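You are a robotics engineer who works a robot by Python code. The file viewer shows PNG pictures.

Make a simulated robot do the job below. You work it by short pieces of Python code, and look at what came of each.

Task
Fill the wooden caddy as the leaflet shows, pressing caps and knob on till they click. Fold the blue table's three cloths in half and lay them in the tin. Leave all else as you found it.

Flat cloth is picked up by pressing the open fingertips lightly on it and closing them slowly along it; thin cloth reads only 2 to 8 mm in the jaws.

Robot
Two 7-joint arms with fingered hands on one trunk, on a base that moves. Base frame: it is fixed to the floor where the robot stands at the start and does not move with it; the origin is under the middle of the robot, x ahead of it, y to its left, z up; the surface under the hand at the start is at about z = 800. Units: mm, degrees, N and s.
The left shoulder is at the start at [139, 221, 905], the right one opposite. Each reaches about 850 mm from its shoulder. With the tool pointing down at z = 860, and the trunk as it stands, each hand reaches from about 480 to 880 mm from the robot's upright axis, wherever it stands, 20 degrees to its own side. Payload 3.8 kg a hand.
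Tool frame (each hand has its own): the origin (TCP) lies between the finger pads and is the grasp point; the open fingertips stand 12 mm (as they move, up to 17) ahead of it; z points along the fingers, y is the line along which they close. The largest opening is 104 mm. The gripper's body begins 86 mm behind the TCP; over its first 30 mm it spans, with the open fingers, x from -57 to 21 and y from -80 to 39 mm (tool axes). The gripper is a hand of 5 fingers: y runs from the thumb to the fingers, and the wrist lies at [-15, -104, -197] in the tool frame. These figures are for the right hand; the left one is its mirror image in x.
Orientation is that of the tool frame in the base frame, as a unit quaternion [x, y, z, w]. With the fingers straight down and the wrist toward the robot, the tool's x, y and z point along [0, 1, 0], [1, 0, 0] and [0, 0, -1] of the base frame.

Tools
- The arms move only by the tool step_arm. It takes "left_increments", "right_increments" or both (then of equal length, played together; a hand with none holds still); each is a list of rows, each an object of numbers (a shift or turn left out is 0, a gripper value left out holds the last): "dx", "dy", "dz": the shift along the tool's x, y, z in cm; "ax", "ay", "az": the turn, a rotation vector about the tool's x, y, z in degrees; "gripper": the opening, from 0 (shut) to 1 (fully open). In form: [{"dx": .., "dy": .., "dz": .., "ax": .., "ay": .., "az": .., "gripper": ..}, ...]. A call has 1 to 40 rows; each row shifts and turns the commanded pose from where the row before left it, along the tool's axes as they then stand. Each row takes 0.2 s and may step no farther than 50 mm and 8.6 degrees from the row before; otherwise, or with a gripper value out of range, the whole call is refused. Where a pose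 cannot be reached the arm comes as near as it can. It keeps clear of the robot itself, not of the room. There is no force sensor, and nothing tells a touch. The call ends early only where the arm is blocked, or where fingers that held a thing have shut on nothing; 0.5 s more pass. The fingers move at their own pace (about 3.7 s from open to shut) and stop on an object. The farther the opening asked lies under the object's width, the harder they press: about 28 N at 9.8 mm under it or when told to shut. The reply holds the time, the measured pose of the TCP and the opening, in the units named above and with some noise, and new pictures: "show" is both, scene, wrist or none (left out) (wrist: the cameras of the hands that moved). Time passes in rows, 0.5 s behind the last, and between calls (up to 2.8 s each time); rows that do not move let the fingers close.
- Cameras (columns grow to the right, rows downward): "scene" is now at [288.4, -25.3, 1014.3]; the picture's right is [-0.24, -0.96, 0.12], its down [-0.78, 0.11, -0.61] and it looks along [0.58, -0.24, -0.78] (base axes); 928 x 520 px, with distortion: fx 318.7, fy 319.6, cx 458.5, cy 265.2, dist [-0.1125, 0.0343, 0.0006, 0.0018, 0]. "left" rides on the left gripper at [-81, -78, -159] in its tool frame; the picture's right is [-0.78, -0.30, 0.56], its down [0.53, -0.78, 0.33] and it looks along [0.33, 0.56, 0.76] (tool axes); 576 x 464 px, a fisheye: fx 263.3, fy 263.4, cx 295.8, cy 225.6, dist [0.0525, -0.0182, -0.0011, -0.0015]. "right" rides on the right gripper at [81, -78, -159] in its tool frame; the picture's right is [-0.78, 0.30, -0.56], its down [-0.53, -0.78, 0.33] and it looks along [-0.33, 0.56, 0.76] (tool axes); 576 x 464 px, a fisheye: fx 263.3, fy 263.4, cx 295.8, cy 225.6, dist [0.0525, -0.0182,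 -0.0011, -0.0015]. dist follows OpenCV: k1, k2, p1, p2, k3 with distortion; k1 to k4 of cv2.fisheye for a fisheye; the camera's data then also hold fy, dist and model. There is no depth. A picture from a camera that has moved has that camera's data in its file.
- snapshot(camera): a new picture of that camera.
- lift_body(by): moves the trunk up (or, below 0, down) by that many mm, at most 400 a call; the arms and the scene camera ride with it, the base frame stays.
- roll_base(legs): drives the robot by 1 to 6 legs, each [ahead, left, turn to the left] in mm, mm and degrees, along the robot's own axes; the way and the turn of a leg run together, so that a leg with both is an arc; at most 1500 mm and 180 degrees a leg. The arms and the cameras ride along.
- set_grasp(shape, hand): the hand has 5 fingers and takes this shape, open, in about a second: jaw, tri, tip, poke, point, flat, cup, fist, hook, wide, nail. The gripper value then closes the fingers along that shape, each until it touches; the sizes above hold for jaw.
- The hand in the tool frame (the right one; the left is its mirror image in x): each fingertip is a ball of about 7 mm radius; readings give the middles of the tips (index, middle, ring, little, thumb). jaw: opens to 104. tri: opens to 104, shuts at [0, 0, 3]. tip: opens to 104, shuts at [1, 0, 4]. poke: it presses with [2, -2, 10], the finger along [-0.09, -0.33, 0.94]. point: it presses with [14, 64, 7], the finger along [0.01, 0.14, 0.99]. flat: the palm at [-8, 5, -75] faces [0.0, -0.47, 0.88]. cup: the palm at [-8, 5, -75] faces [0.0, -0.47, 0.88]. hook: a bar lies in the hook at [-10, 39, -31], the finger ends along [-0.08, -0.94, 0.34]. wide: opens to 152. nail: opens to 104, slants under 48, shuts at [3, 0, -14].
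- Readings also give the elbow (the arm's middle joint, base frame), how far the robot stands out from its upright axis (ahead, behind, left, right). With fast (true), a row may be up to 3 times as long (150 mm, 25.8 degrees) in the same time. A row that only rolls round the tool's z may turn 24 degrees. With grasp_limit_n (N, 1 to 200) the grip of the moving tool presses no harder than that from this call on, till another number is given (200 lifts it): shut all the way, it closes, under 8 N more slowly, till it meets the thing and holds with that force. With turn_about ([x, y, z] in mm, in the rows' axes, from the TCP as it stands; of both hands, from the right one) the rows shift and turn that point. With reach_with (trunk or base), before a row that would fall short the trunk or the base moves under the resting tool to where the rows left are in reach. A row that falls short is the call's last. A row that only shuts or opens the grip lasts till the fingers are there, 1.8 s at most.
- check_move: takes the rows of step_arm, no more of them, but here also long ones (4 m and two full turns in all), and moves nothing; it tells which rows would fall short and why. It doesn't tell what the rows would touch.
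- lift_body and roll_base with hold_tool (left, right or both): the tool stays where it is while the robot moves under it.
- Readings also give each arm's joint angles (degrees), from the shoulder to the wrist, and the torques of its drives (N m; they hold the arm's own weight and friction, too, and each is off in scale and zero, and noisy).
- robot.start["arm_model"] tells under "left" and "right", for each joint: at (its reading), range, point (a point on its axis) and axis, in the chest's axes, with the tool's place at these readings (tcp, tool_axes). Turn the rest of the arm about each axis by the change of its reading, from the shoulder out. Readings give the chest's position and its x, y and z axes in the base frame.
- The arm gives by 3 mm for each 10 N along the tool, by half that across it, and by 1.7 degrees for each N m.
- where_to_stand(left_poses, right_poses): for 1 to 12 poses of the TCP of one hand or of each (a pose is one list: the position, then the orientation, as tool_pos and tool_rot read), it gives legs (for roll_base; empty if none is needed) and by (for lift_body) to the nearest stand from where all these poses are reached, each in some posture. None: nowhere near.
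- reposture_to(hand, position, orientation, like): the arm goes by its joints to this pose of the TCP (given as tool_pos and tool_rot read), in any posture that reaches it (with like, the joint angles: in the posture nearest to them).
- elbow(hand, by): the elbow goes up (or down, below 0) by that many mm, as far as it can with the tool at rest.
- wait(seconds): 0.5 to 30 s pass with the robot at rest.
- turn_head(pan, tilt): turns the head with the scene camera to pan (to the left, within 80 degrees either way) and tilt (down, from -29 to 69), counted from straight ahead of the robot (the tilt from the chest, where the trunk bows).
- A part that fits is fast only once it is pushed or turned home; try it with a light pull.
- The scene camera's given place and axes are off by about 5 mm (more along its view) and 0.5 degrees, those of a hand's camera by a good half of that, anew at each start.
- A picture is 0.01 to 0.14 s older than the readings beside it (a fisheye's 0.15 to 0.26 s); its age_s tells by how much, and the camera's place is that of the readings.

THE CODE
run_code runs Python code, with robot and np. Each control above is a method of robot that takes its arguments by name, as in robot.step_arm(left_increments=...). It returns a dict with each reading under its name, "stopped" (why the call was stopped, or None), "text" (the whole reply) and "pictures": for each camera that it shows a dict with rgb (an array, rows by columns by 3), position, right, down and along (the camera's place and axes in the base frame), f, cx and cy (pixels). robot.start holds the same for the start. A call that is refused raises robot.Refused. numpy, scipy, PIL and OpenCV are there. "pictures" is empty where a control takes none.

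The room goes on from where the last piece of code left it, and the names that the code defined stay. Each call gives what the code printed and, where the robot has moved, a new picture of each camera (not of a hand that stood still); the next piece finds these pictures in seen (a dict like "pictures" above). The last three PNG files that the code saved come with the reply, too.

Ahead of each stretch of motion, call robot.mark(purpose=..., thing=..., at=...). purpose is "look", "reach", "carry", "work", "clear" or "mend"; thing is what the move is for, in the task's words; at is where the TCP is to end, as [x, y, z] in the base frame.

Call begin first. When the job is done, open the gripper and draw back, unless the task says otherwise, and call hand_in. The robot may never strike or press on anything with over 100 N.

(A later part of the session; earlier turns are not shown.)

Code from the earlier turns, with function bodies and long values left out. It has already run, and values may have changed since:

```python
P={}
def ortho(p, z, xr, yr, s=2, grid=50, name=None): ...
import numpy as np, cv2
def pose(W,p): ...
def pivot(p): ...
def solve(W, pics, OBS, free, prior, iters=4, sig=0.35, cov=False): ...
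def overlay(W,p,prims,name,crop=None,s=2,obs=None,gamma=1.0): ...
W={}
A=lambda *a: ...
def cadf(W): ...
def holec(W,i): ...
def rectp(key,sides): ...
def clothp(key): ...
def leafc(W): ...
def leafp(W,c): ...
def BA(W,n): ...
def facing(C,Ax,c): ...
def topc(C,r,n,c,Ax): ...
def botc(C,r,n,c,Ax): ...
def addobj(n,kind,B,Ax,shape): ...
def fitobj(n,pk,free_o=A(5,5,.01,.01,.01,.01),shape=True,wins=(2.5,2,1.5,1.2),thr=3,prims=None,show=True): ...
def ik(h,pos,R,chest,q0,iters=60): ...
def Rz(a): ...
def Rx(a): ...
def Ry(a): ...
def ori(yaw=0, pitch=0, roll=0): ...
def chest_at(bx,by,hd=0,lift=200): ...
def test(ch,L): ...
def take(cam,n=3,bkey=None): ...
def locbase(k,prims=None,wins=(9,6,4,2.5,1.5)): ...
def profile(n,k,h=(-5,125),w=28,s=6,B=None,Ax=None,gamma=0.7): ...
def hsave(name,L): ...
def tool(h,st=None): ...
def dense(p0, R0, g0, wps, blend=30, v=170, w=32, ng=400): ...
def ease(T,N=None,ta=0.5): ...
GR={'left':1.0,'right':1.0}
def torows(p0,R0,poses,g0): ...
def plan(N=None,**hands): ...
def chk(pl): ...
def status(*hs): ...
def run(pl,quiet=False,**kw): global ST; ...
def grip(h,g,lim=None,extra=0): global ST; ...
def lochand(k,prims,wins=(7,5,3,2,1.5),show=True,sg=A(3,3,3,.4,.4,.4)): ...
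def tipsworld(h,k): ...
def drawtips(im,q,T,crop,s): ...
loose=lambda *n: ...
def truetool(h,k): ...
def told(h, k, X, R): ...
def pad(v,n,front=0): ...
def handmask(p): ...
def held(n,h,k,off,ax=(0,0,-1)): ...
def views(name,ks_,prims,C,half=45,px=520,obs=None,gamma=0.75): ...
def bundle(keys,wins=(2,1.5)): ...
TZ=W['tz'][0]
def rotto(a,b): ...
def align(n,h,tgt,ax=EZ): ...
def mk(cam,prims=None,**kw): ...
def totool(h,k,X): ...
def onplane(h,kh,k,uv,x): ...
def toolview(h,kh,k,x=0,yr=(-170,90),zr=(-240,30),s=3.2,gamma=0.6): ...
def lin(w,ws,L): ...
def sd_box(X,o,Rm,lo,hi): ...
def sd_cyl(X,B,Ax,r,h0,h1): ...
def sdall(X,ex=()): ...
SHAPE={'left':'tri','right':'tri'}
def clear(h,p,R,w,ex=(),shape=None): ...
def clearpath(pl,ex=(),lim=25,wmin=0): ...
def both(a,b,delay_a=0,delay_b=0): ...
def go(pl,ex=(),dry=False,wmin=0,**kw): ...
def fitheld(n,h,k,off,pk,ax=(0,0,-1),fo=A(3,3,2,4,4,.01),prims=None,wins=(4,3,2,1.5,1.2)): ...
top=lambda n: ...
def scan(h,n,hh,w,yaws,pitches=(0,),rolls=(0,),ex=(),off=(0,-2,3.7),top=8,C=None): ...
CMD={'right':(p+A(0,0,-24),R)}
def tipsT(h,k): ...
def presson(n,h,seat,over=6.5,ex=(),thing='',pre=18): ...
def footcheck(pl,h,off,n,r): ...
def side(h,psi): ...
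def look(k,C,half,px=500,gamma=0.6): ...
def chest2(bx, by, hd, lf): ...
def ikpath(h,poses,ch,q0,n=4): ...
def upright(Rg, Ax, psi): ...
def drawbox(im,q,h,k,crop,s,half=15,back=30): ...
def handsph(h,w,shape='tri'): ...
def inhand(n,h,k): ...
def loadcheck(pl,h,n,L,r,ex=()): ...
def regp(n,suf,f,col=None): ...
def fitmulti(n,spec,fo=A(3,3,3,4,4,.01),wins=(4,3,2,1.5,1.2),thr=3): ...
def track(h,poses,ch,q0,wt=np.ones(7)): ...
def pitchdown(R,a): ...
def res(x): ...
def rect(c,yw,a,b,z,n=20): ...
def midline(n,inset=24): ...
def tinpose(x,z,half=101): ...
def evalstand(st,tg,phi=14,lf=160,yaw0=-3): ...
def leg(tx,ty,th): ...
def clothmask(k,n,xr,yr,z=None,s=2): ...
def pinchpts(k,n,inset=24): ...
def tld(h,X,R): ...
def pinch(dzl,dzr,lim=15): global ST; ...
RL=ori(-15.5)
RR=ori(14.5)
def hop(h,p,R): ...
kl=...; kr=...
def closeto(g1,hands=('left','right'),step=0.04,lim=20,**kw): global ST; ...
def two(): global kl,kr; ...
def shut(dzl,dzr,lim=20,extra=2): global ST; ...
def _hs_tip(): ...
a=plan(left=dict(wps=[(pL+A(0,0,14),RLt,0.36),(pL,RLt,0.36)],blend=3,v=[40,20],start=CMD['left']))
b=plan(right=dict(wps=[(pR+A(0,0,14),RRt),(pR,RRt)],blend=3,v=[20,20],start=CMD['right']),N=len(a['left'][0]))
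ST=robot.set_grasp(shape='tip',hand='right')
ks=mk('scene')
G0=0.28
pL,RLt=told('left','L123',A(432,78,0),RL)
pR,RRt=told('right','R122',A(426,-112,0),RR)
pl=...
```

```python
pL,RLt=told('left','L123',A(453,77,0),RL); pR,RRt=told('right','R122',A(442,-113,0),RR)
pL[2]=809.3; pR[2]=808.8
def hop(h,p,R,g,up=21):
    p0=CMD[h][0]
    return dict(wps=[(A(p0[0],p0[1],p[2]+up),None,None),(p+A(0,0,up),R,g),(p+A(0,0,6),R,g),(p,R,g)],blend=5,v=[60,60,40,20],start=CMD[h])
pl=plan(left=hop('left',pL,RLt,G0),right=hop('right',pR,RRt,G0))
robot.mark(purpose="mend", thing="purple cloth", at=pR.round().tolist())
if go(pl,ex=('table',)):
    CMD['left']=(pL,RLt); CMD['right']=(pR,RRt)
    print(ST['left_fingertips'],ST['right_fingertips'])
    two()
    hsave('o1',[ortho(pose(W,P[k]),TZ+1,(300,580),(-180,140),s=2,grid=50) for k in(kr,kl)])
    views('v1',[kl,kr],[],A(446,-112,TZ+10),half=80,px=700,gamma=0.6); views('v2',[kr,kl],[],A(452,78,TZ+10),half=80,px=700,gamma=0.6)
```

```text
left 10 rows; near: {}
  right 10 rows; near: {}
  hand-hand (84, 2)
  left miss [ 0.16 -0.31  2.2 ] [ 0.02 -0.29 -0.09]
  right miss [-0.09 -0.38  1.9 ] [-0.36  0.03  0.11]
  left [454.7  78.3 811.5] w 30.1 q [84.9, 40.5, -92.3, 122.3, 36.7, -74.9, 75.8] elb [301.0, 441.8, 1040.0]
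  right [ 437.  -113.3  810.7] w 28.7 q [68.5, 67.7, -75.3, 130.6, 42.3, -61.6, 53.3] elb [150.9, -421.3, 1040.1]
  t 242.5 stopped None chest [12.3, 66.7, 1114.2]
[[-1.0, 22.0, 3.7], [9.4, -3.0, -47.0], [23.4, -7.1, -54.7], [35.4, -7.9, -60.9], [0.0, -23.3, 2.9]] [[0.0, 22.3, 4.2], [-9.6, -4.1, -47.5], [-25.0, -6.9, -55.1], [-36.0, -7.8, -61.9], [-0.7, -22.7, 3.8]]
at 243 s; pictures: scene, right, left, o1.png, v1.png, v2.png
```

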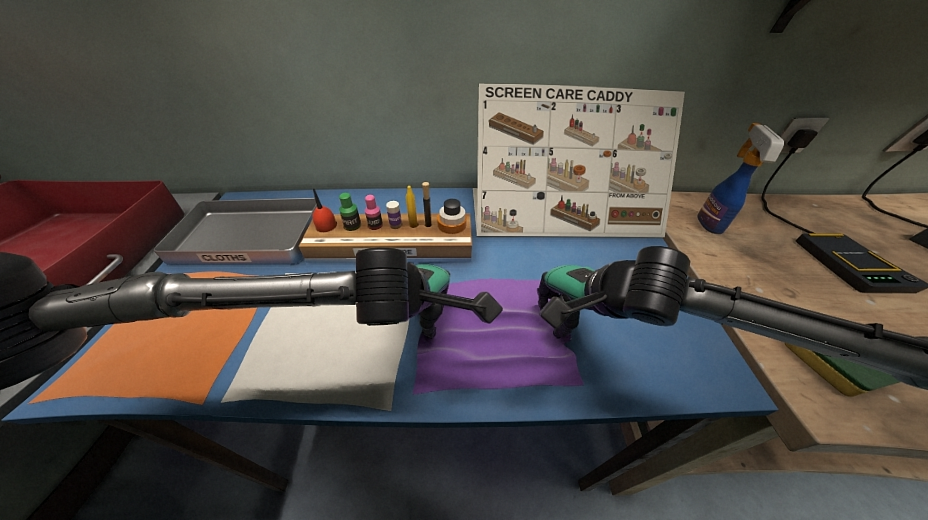

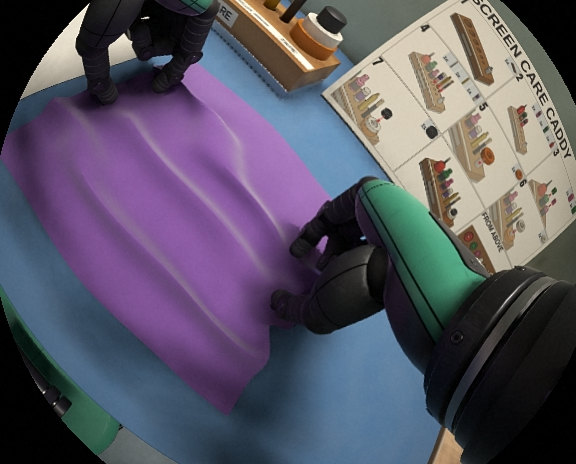

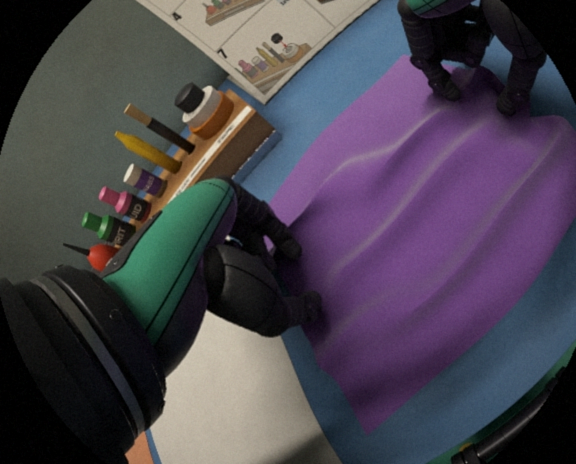

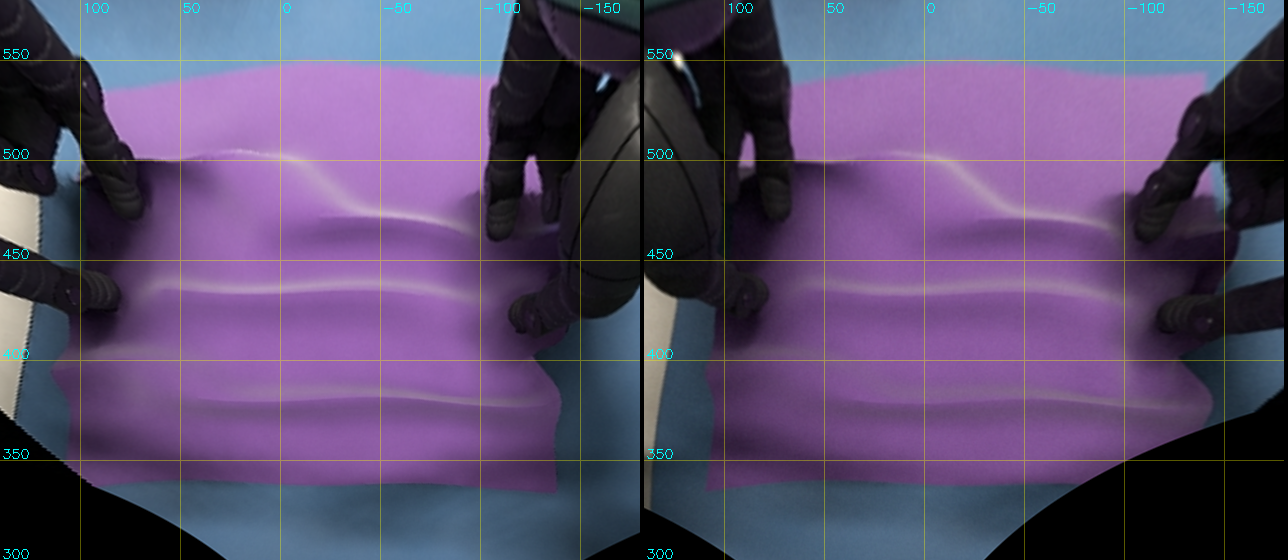

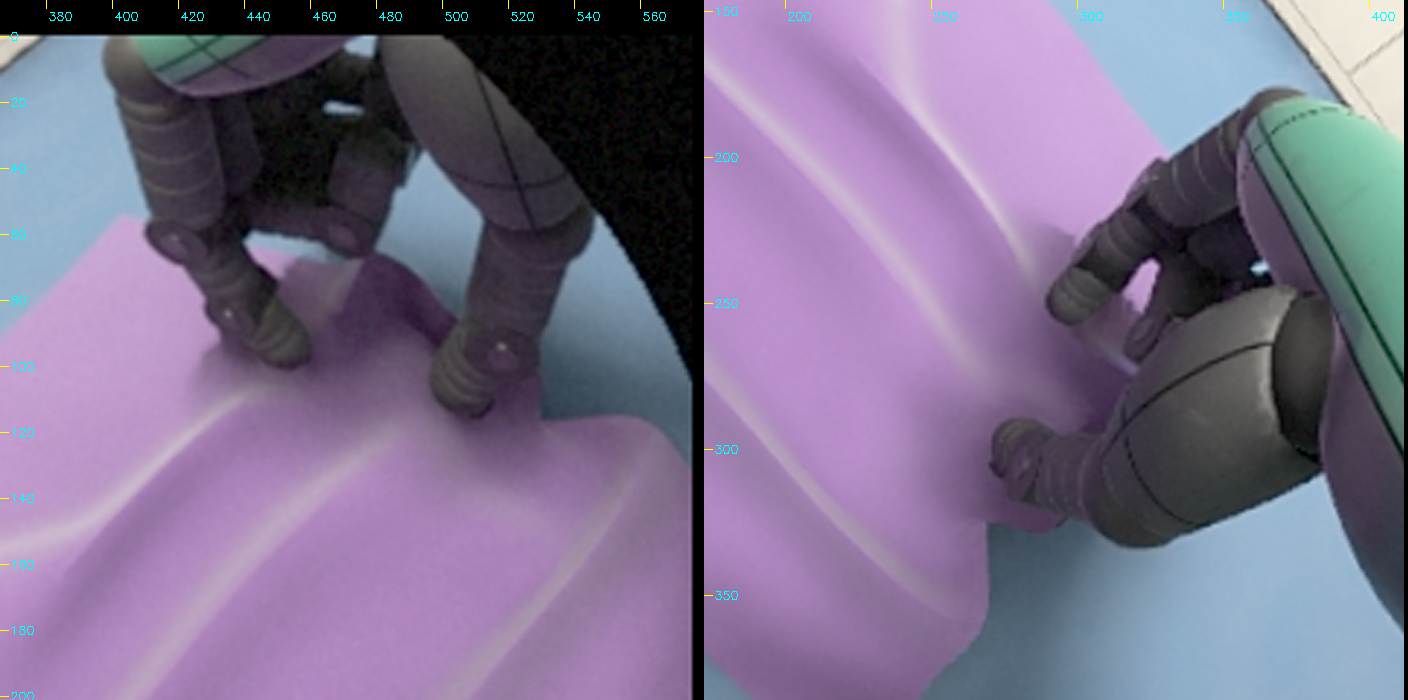

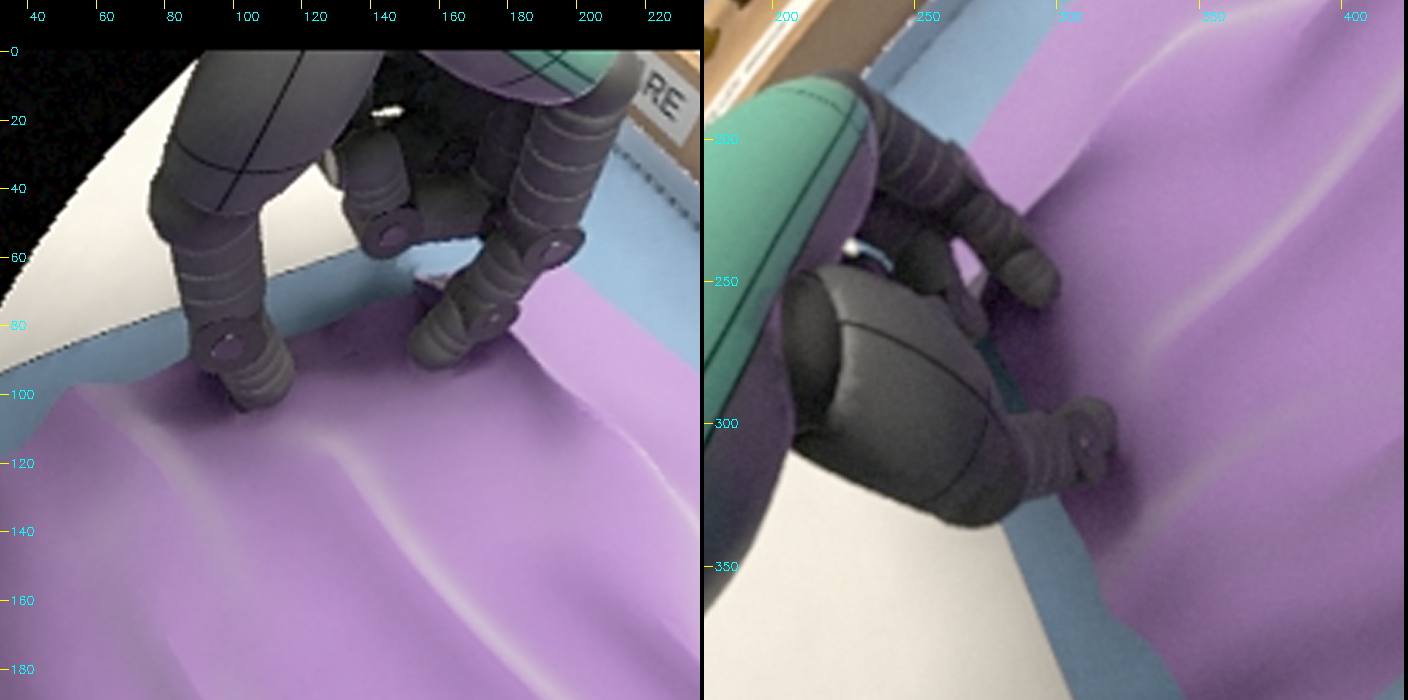

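```python
robot.mark(purpose="work", thing="purple cloth", at=pR.round().tolist())
shut(0.0,0.0,lim=15,extra=2)
_=robot.snapshot(camera='right'); _=robot.snapshot(camera='left'); _=robot.snapshot(camera='scene')
two()
hsave('o1',[ortho(pose(W,P[k]),TZ+1,(300,580),(-180,140),s=2,grid=50) for k in(kr,kl)])
views('v1',[kl,kr],[],A(442,-112,TZ+10),half=60,px=700,gamma=0.6); views('v2',[kr,kl],[],A(452,78,TZ+10),half=60,px=700,gamma=0.6)
```

```text
left 2.4 miss [-0.44 -0.51  0.4 ] [[-3.2, -1.5, 2.0], [9.2, -3.1, -57.7], [0.9, -8.8, 1.1]]
right 0.0 miss [-0.69  0.12  1.4 ] [[3.2, -1.9, 2.1], [-9.4, -4.4, -57.8], [-1.1, -15.7, 3.3]]
None 245.2
at 245 s; pictures: scene, right, left, o1.png, v1.png, v2.png
```

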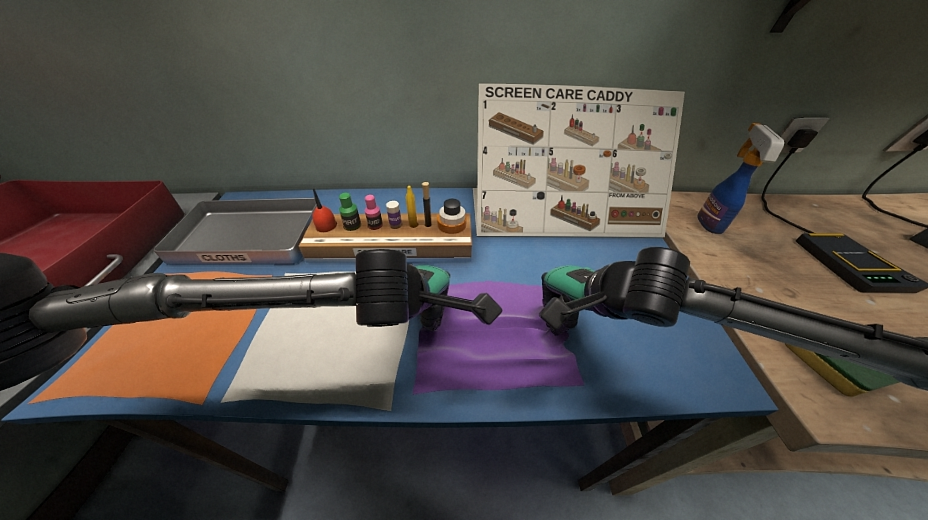

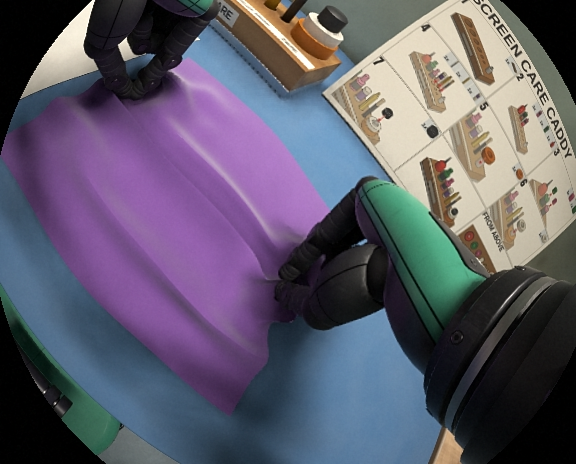

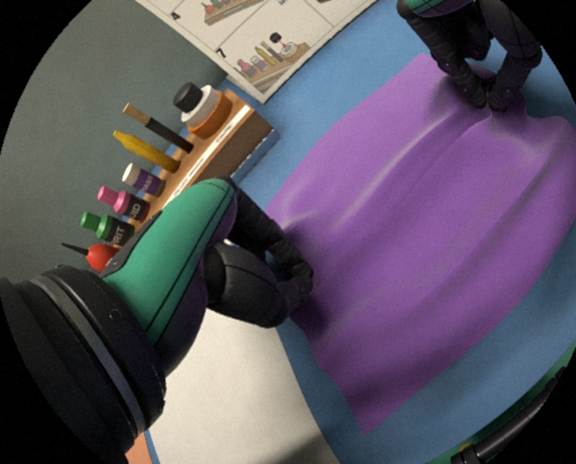

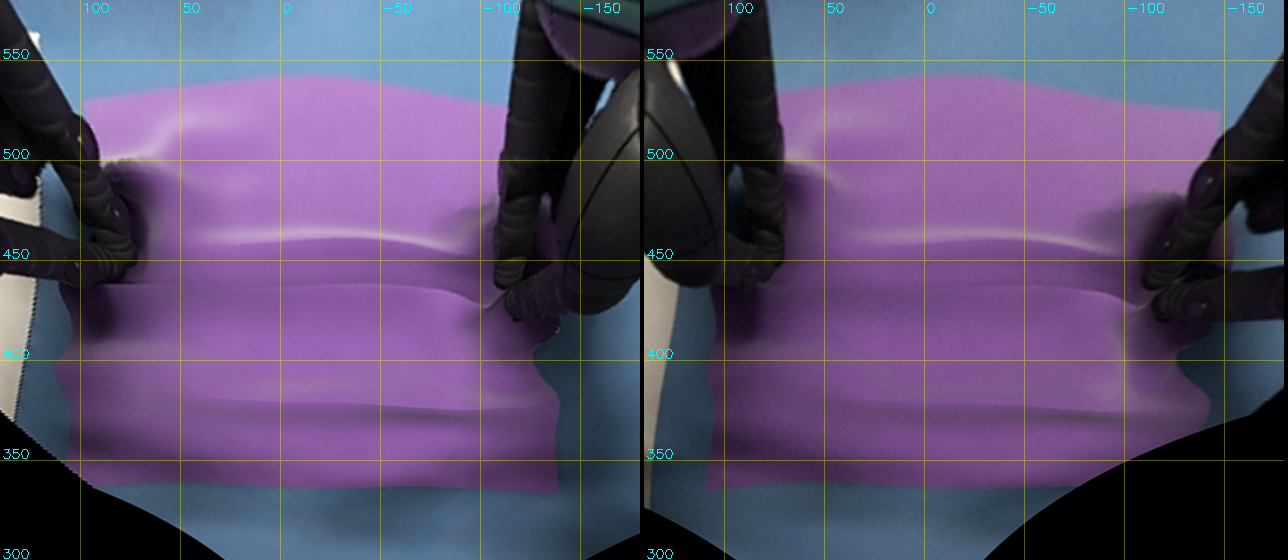

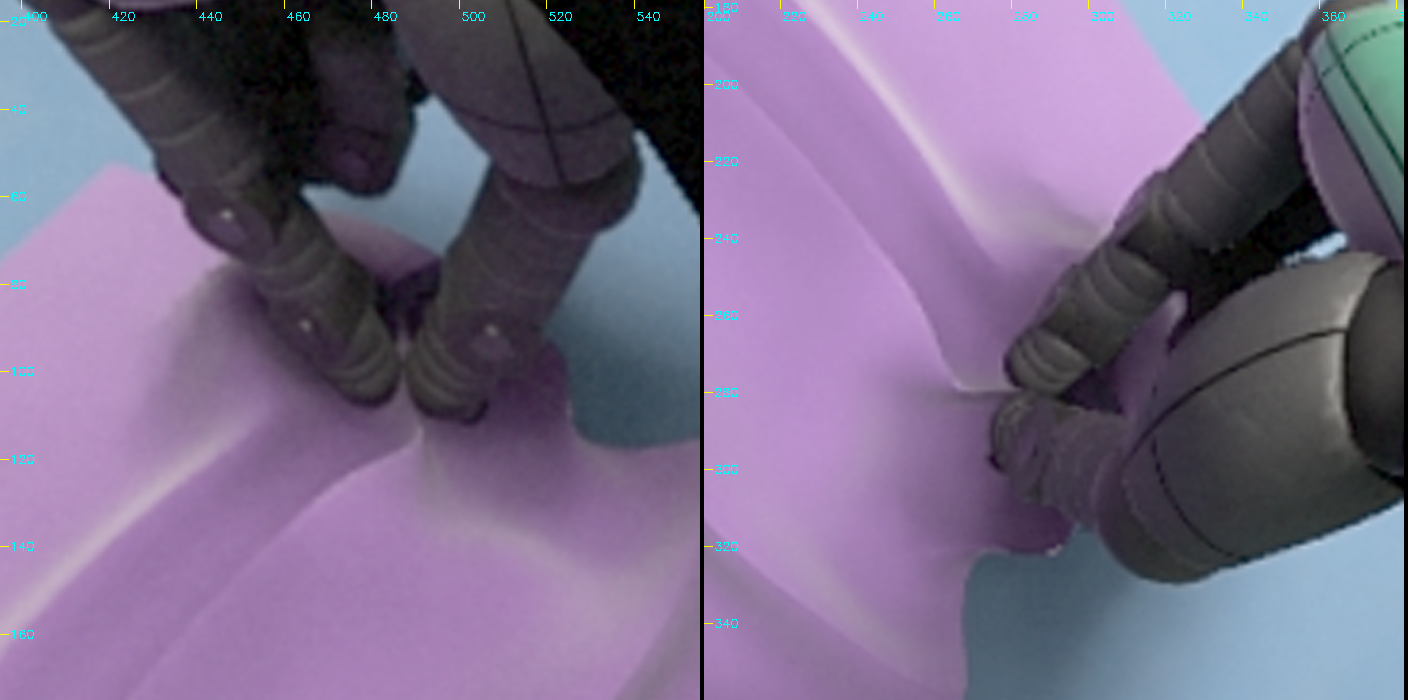

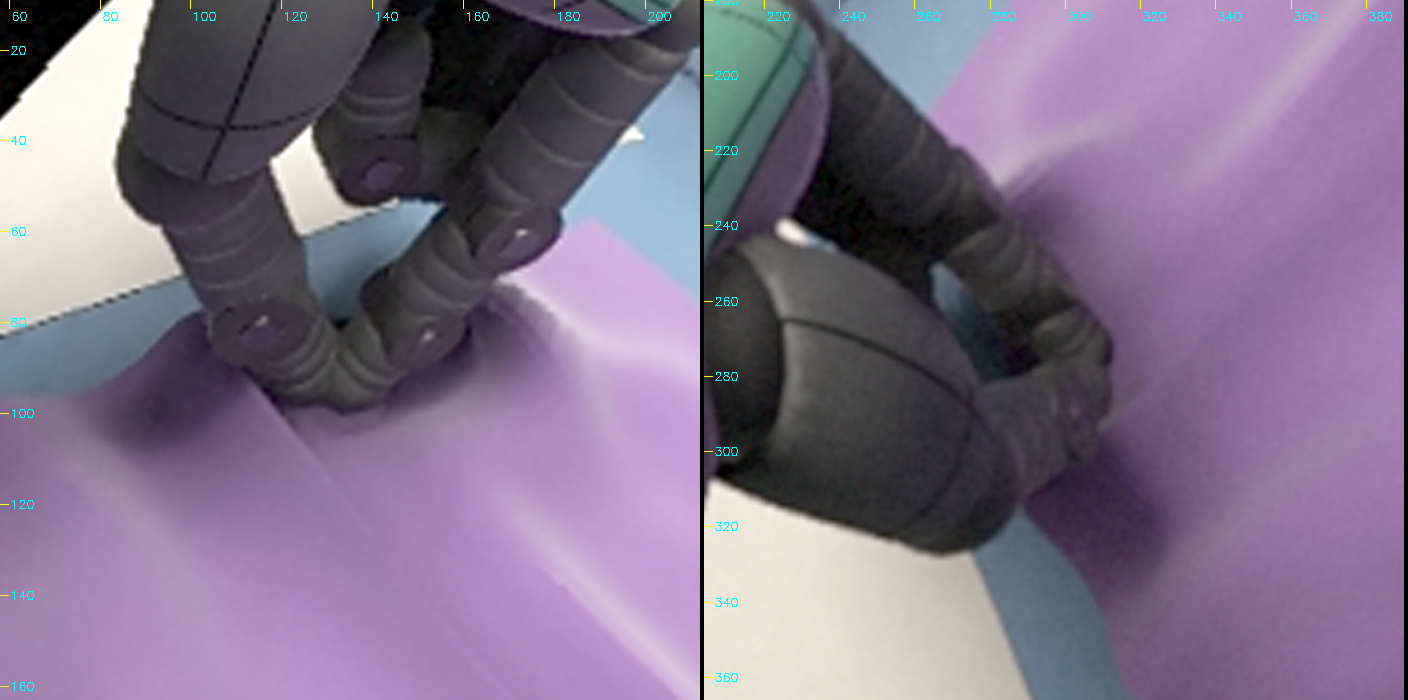

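```python
pL,RLt=told('left','L123',A(451,76,0),RL); pL[2]=808.0
p0=CMD['left'][0]; g=0.45
pl=plan(left=dict(wps=[(p0+A(0,0,22),None,None),(pL+A(0,0,24),RLt,g),(pL+A(0,0,7),RLt,g),(pL,RLt,g)],blend=4,v=[60,60,40,20],start=CMD['left']))
robot.mark(purpose="mend", thing="purple cloth", at=pL.round().tolist())
if go(pl,ex=('table',)):
    CMD['left']=(pL,RLt)
    print(ST['left_fingertips'],ST['right_fingertips'])
    two()
    hsave('o1',[ortho(pose(W,P[k]),TZ+1,(300,580),(-180,140),s=2,grid=50) for k in(kr,kl)])
    views('v2',[kr,kl],[],A(452,78,TZ+10),half=100,px=800,gamma=0.6)
```

```text
left 16 rows; near: {}
  hand-hand (62, 9)
  left miss [-0.64 -0.41  3.1 ] [-0.27 -0.66 -0.09]
  left [451.9  77.2 811.1] w 46.2 q [83.8, 40.6, -91.6, 122.8, 35.7, -75.3, 75.8] elb [300.2, 442.8, 1035.9]
  t 250.3 stopped None chest [11.8, 66.6, 1114.2]
[[0.7, 28.9, 4.3], [9.3, -4.3, -46.9], [24.1, -7.5, -55.0], [36.8, -7.9, -62.8], [-0.7, -32.0, 2.5]] [[3.2, -1.9, 2.1], [-9.2, -2.0, -58.3], [-24.9, -4.2, -65.1], [-36.7, -4.7, -70.5], [-1.0, -14.4, 2.9]]
at 250 s; pictures: scene, left, o1.png, v2.png
```

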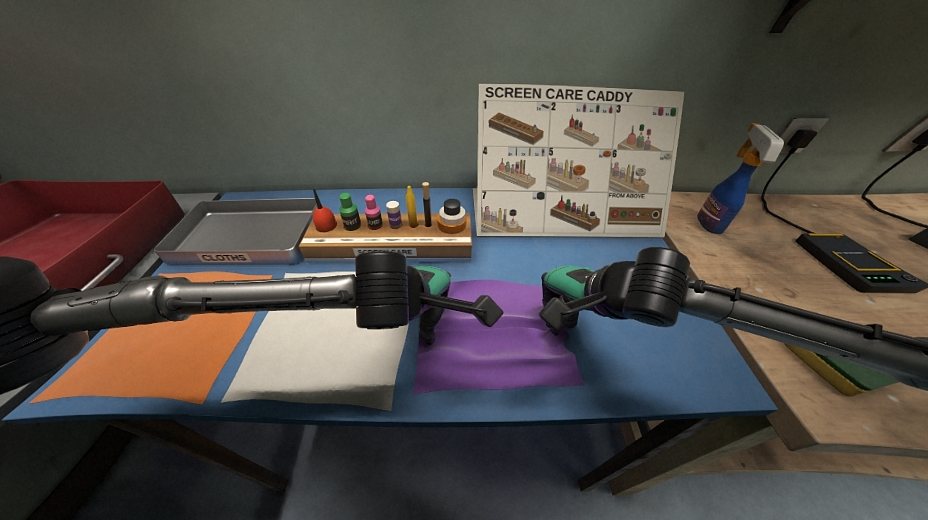

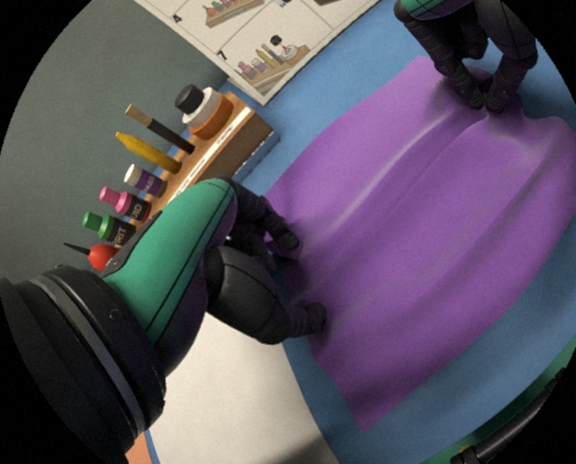

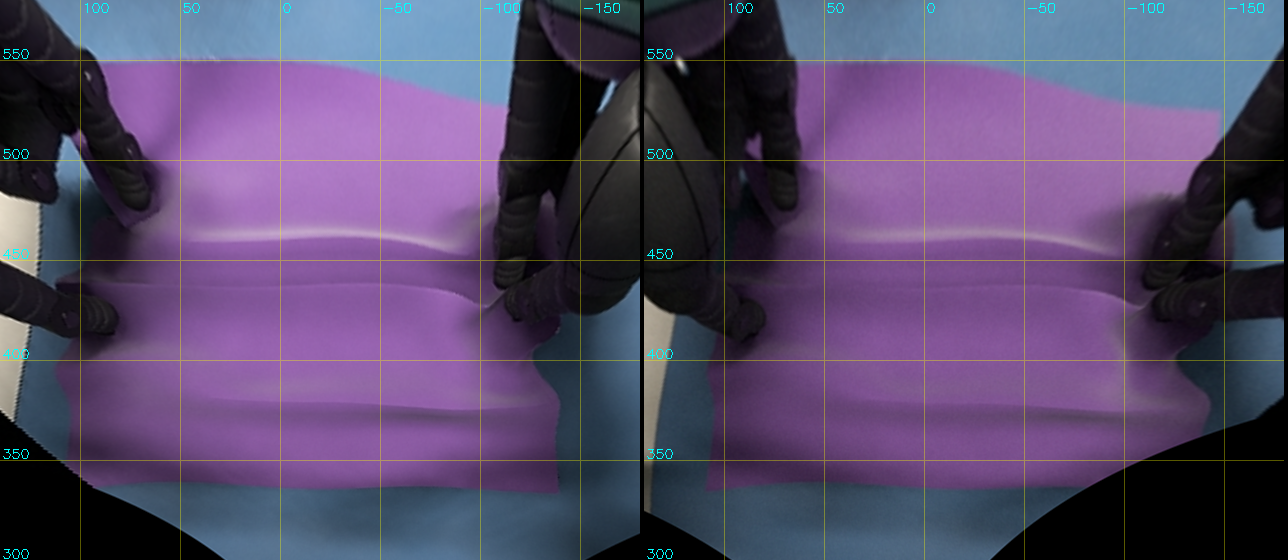

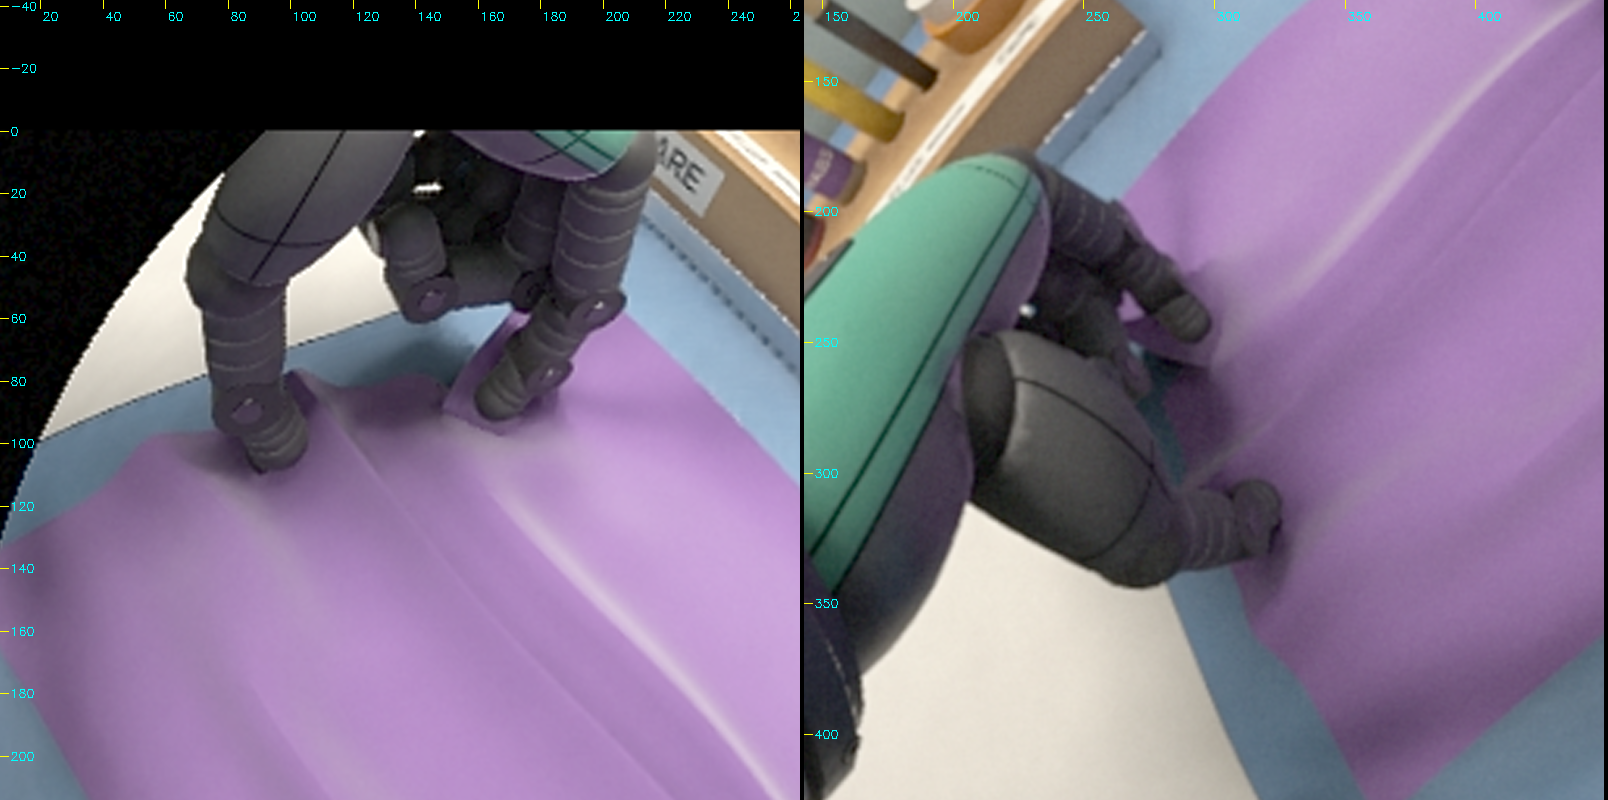

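```python
def pinchstill(hands,back,rate=2.3,lim=15,extra=2,dz=0.0):
    global ST
    n=int(np.ceil(back/rate)); rows=[{'dy':-back/n/10,'dz':dz/n/10} for i in range(n)]; rows[0]['gripper']=0.0; rows+=[{'dz':0}]*extra
    ST=robot.step_arm(**{h+'_increments':rows for h in hands},grasp_limit_n=lim)
    for h in hands:
        GR[h]=0.0; p,R=CMD[h]; CMD[h]=(p-R[:,1]*back+R[:,2]*dz,R); T=np.array(ST[h+'_fingertips'])
        print(h,ST[h+'_width'],'miss',tool(h)[0]-CMD[h][0],T[0],T[4],'gap',np.linalg.norm(T[0]-T[4]).round(1))
    if ST['stopped']:
        for h in('left','right'): CMD[h]=tool(h)
    print(ST['stopped'],ST['clock'])
def settle():
    for c in('right','left','scene'): robot.snapshot(camera=c)
robot.mark(purpose="work", thing="purple cloth", at=(CMD['left'][0]-CMD['left'][1][:,1]*19).round().tolist())
pinchstill(['left'],19)
settle(); two()
hsave('o1',[ortho(pose(W,P[k]),TZ+1,(300,580),(-180,140),s=2,grid=50) for k in(kr,kl)])
views('v2',[kr,kl],[],A(432,78,TZ+10),half=80,px=800,gamma=0.6)
```

```text
left 43.8 miss [-0.02  0.03  3.25] [-0.5 42.   3.4] [  0.  -13.8   3.1] gap 55.8
None 252.7
at 253 s; pictures: scene, left, o1.png, v2.png
```

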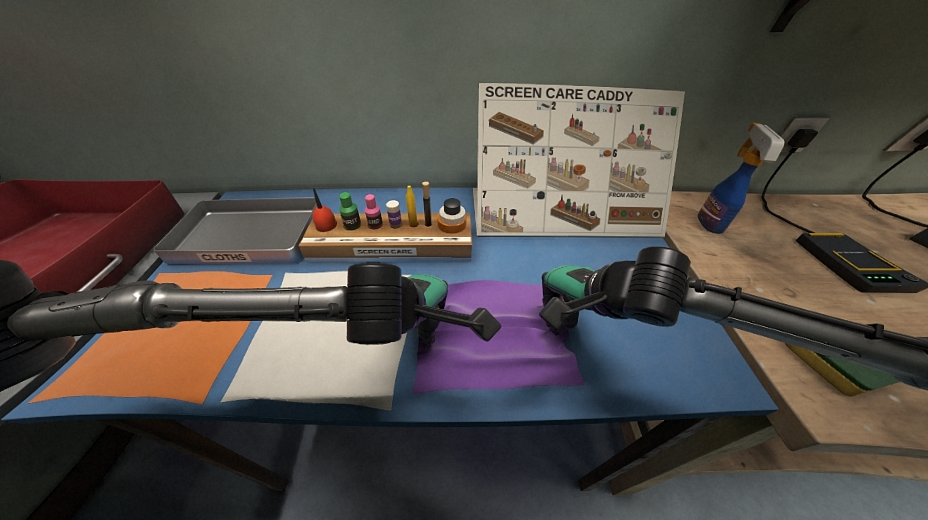

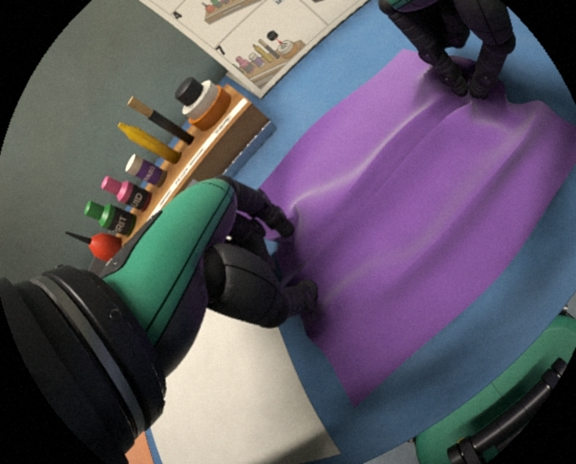

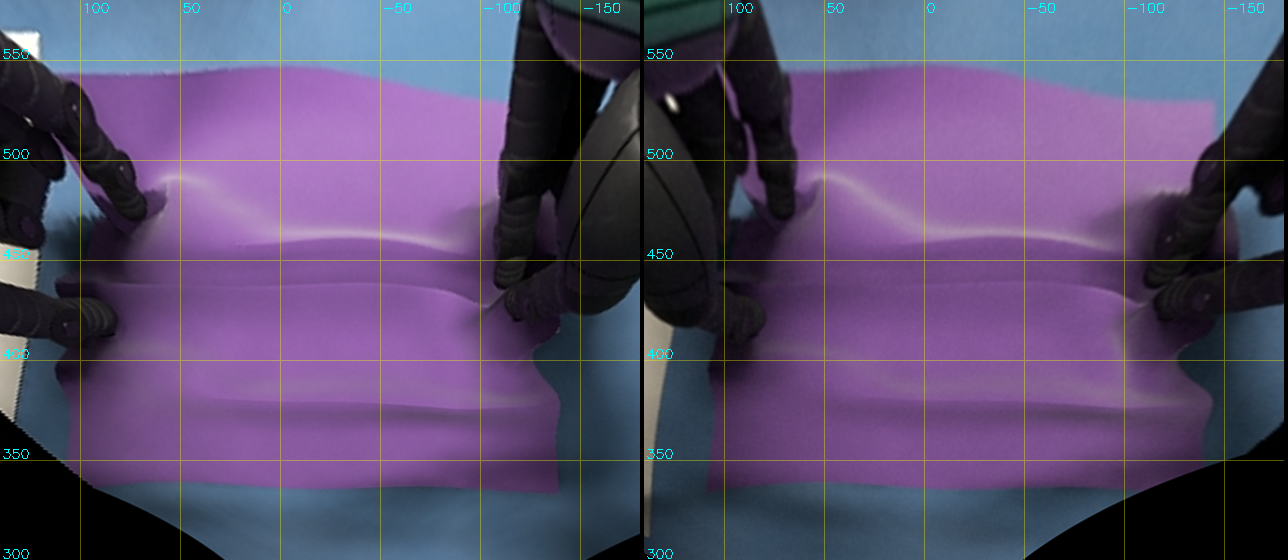

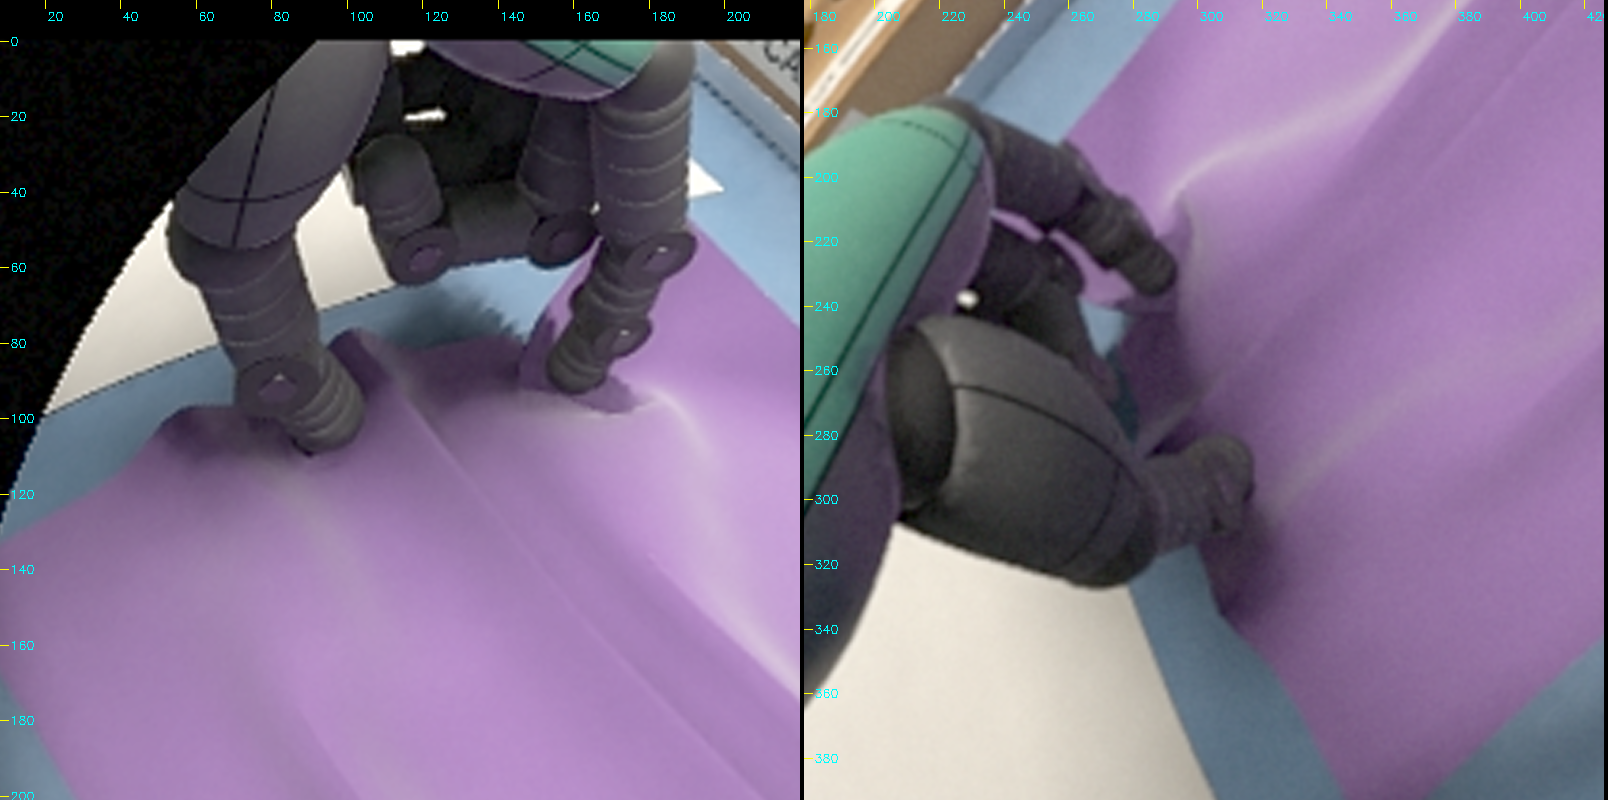

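```python
ST=robot.step_arm(left_increments=[{'dz':-0.07},{'dz':-0.06},{'dz':-0.05}]+[{'dz':0}]*8,grasp_limit_n=22)
p,R=CMD['left']; CMD['left']=(p-R[:,2]*1.8,R); T=np.array(ST['left_fingertips'])
print(ST['left_width'],tool('left')[0]-CMD['left'][0],T[0],T[4],np.linalg.norm(T[0]-T[4]),ST['stopped'])
if ST['stopped']:
    for h in('left','right'): CMD[h]=tool(h)
settle(); two()
hsave('o1',[ortho(pose(W,P[k]),TZ+1,(300,580),(-180,140),s=2,grid=50) for k in(kr,kl)])
views('v2',[kr,kl],[],A(432,78,TZ+10),half=80,px=800,gamma=0.6)
```

```text
10.5 [0.79 0.35 1.15] [-0.4 22.   2.9] [-4.1 16.1 -4.7] 10.30824912388132 None
at 256 s; pictures: scene, left, o1.png, v2.png
```

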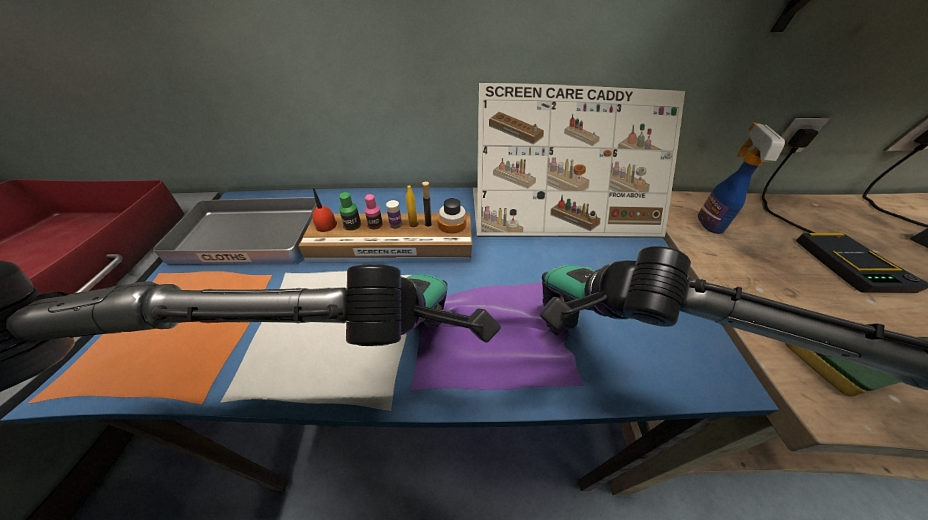

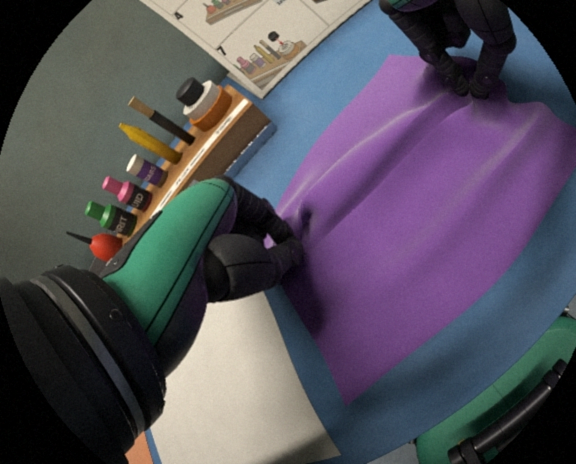

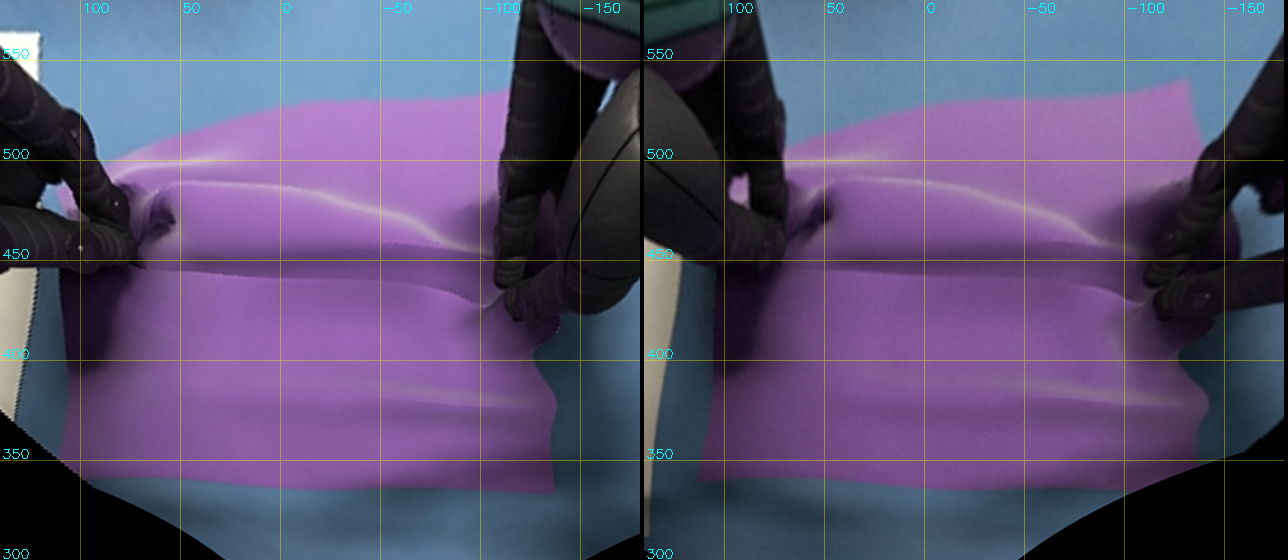

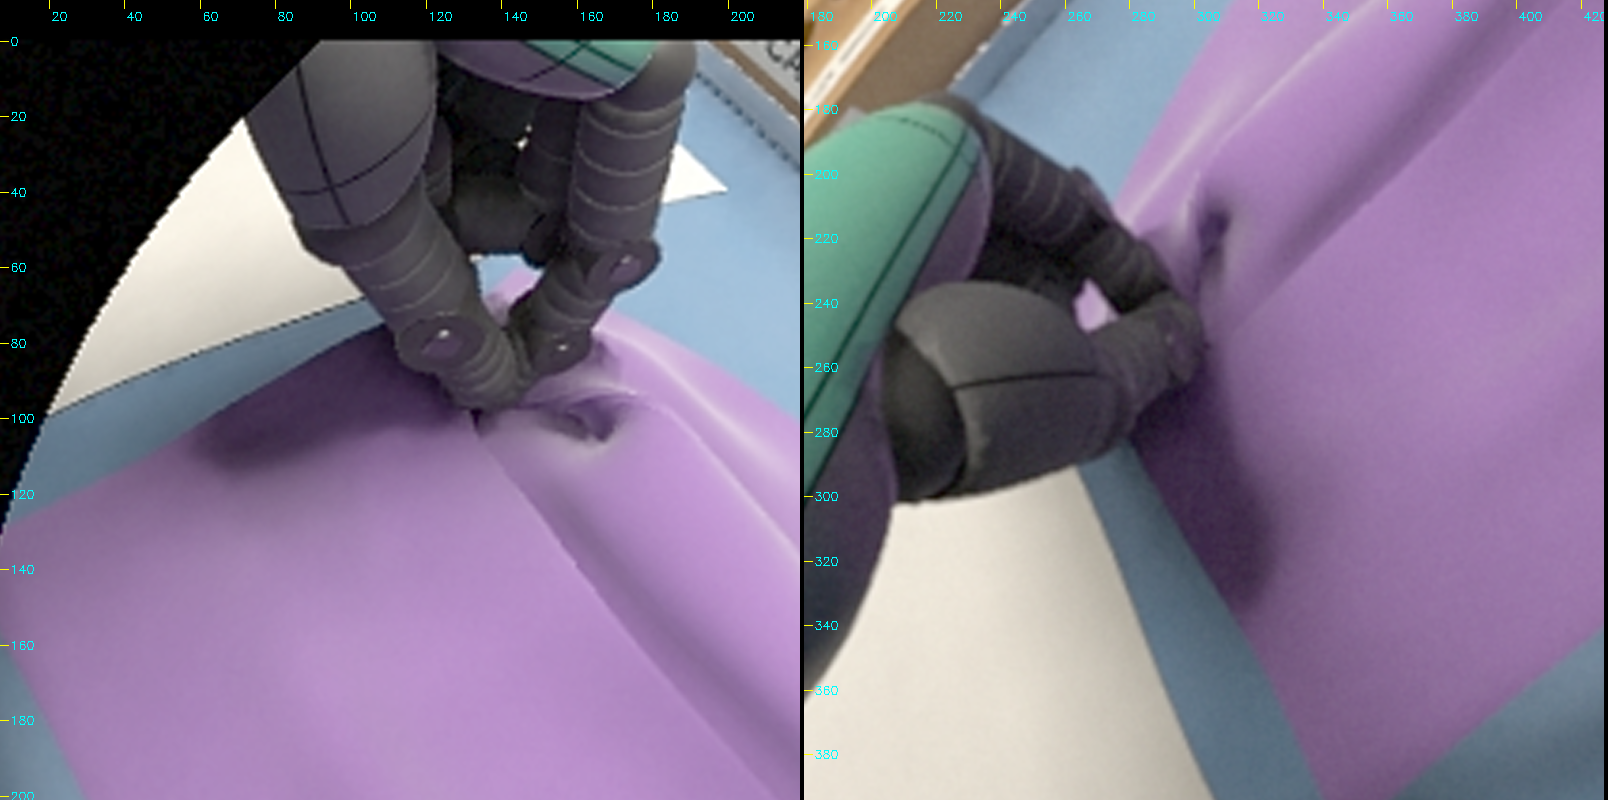

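```python
pl=plan(**{h:dict(wps=[(CMD[h][0]+A(0,0,40),CMD[h][1])],v=45,start=CMD[h]) for h in('left','right')})
robot.mark(purpose="work", thing="purple cloth", at=(CMD['right'][0]+A(0,0,40)).round().tolist())
run(pl)
for h in('left','right'): CMD[h]=pl[h][1][-1][:2] if not ST['stopped'] else tool(h); print(h,ST[h+'_fingertips'])
settle(); two()
hsave('o1',[ortho(pose(W,P[k]),TZ+1,(280,590),(-180,140),s=2,grid=50) for k in(kr,kl)])
views('v1',[kl,kr],[],A(438,-113,TZ+30),half=80,px=700,gamma=0.6); views('v2',[kr,kl],[],A(438,72,TZ+30),half=80,px=700,gamma=0.6)
```

```text
STOPPED clock: 257.1
left_tool_pos: [434.0, 82.7, 847.0]
left_tool_rot: [0.796, 0.605, 0.004, 0.0]
left_width: 5.2
left_shape: tip
left_fingertips: [[0.3, 15.8, 4.1], [8.3, -3.8, -47.4], [24.6, -8.1, -56.2], [35.8, -8.0, -62.6], [0.0, -2.6, 3.5]]
left_joint angles: [87.0, 42.6, -88.9, 128.6, 40.8, -80.1, 76.2]
left_joint torques: [10.01, 0.83, 6.07, 1.21, -0.62, 0.24, -0.03]
left_elbow: [298.9, 451.1, 1051.1]
right_tool_pos: [437.7, -113.7, 847.0]
right_tool_rot: [0.612, 0.791, -0.001, -0.001]
right_width: 0.0
right_shape: tip
right_fingertips: [[3.2, -1.9, 2.1], [-9.2, -2.0, -58.3], [-24.9, -4.2, -65
  left miss [-0.21  0.05 -2.75] [-0.12 -0.11 -0.09]
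  right miss [ 0.61 -0.78 -1.8 ] [-0.2   0.05  0.11]
  left [434.   82.7 847. ] w 5.2 q [87.0, 42.6, -88.9, 128.6, 40.8, -80.1, 76.2] elb [298.9, 451.1, 1051.1]
  right [ 437.7 -113.7  847. ] w 0.0 q [71.8, 68.7, -71.9, 132.8, 48.3, -65.3, 51.6] elb [151.0, -423.1, 1049.8]
  t 257.1 stopped stopped in row 7 (left hand): the held thing left the tool; the commanded pose is now the measured one chest [13.5, 66.3, 1113.6]
left [[0.3, 15.8, 4.1], [8.3, -3.8, -47.4], [24.6, -8.1, -56.2], [35.8, -8.0, -62.6], [0.0, -2.6, 3.5]]
right [[3.2, -1.9, 2.1], [-9.2, -2.0, -58.3], [-24.9, -4.2, -65.1], [-36.7, -4.7, -70.5], [-1.0, -15.2, 2.9]]
at 259 s; pictures: scene, right, left, o1.png, v1.png, v2.png
```

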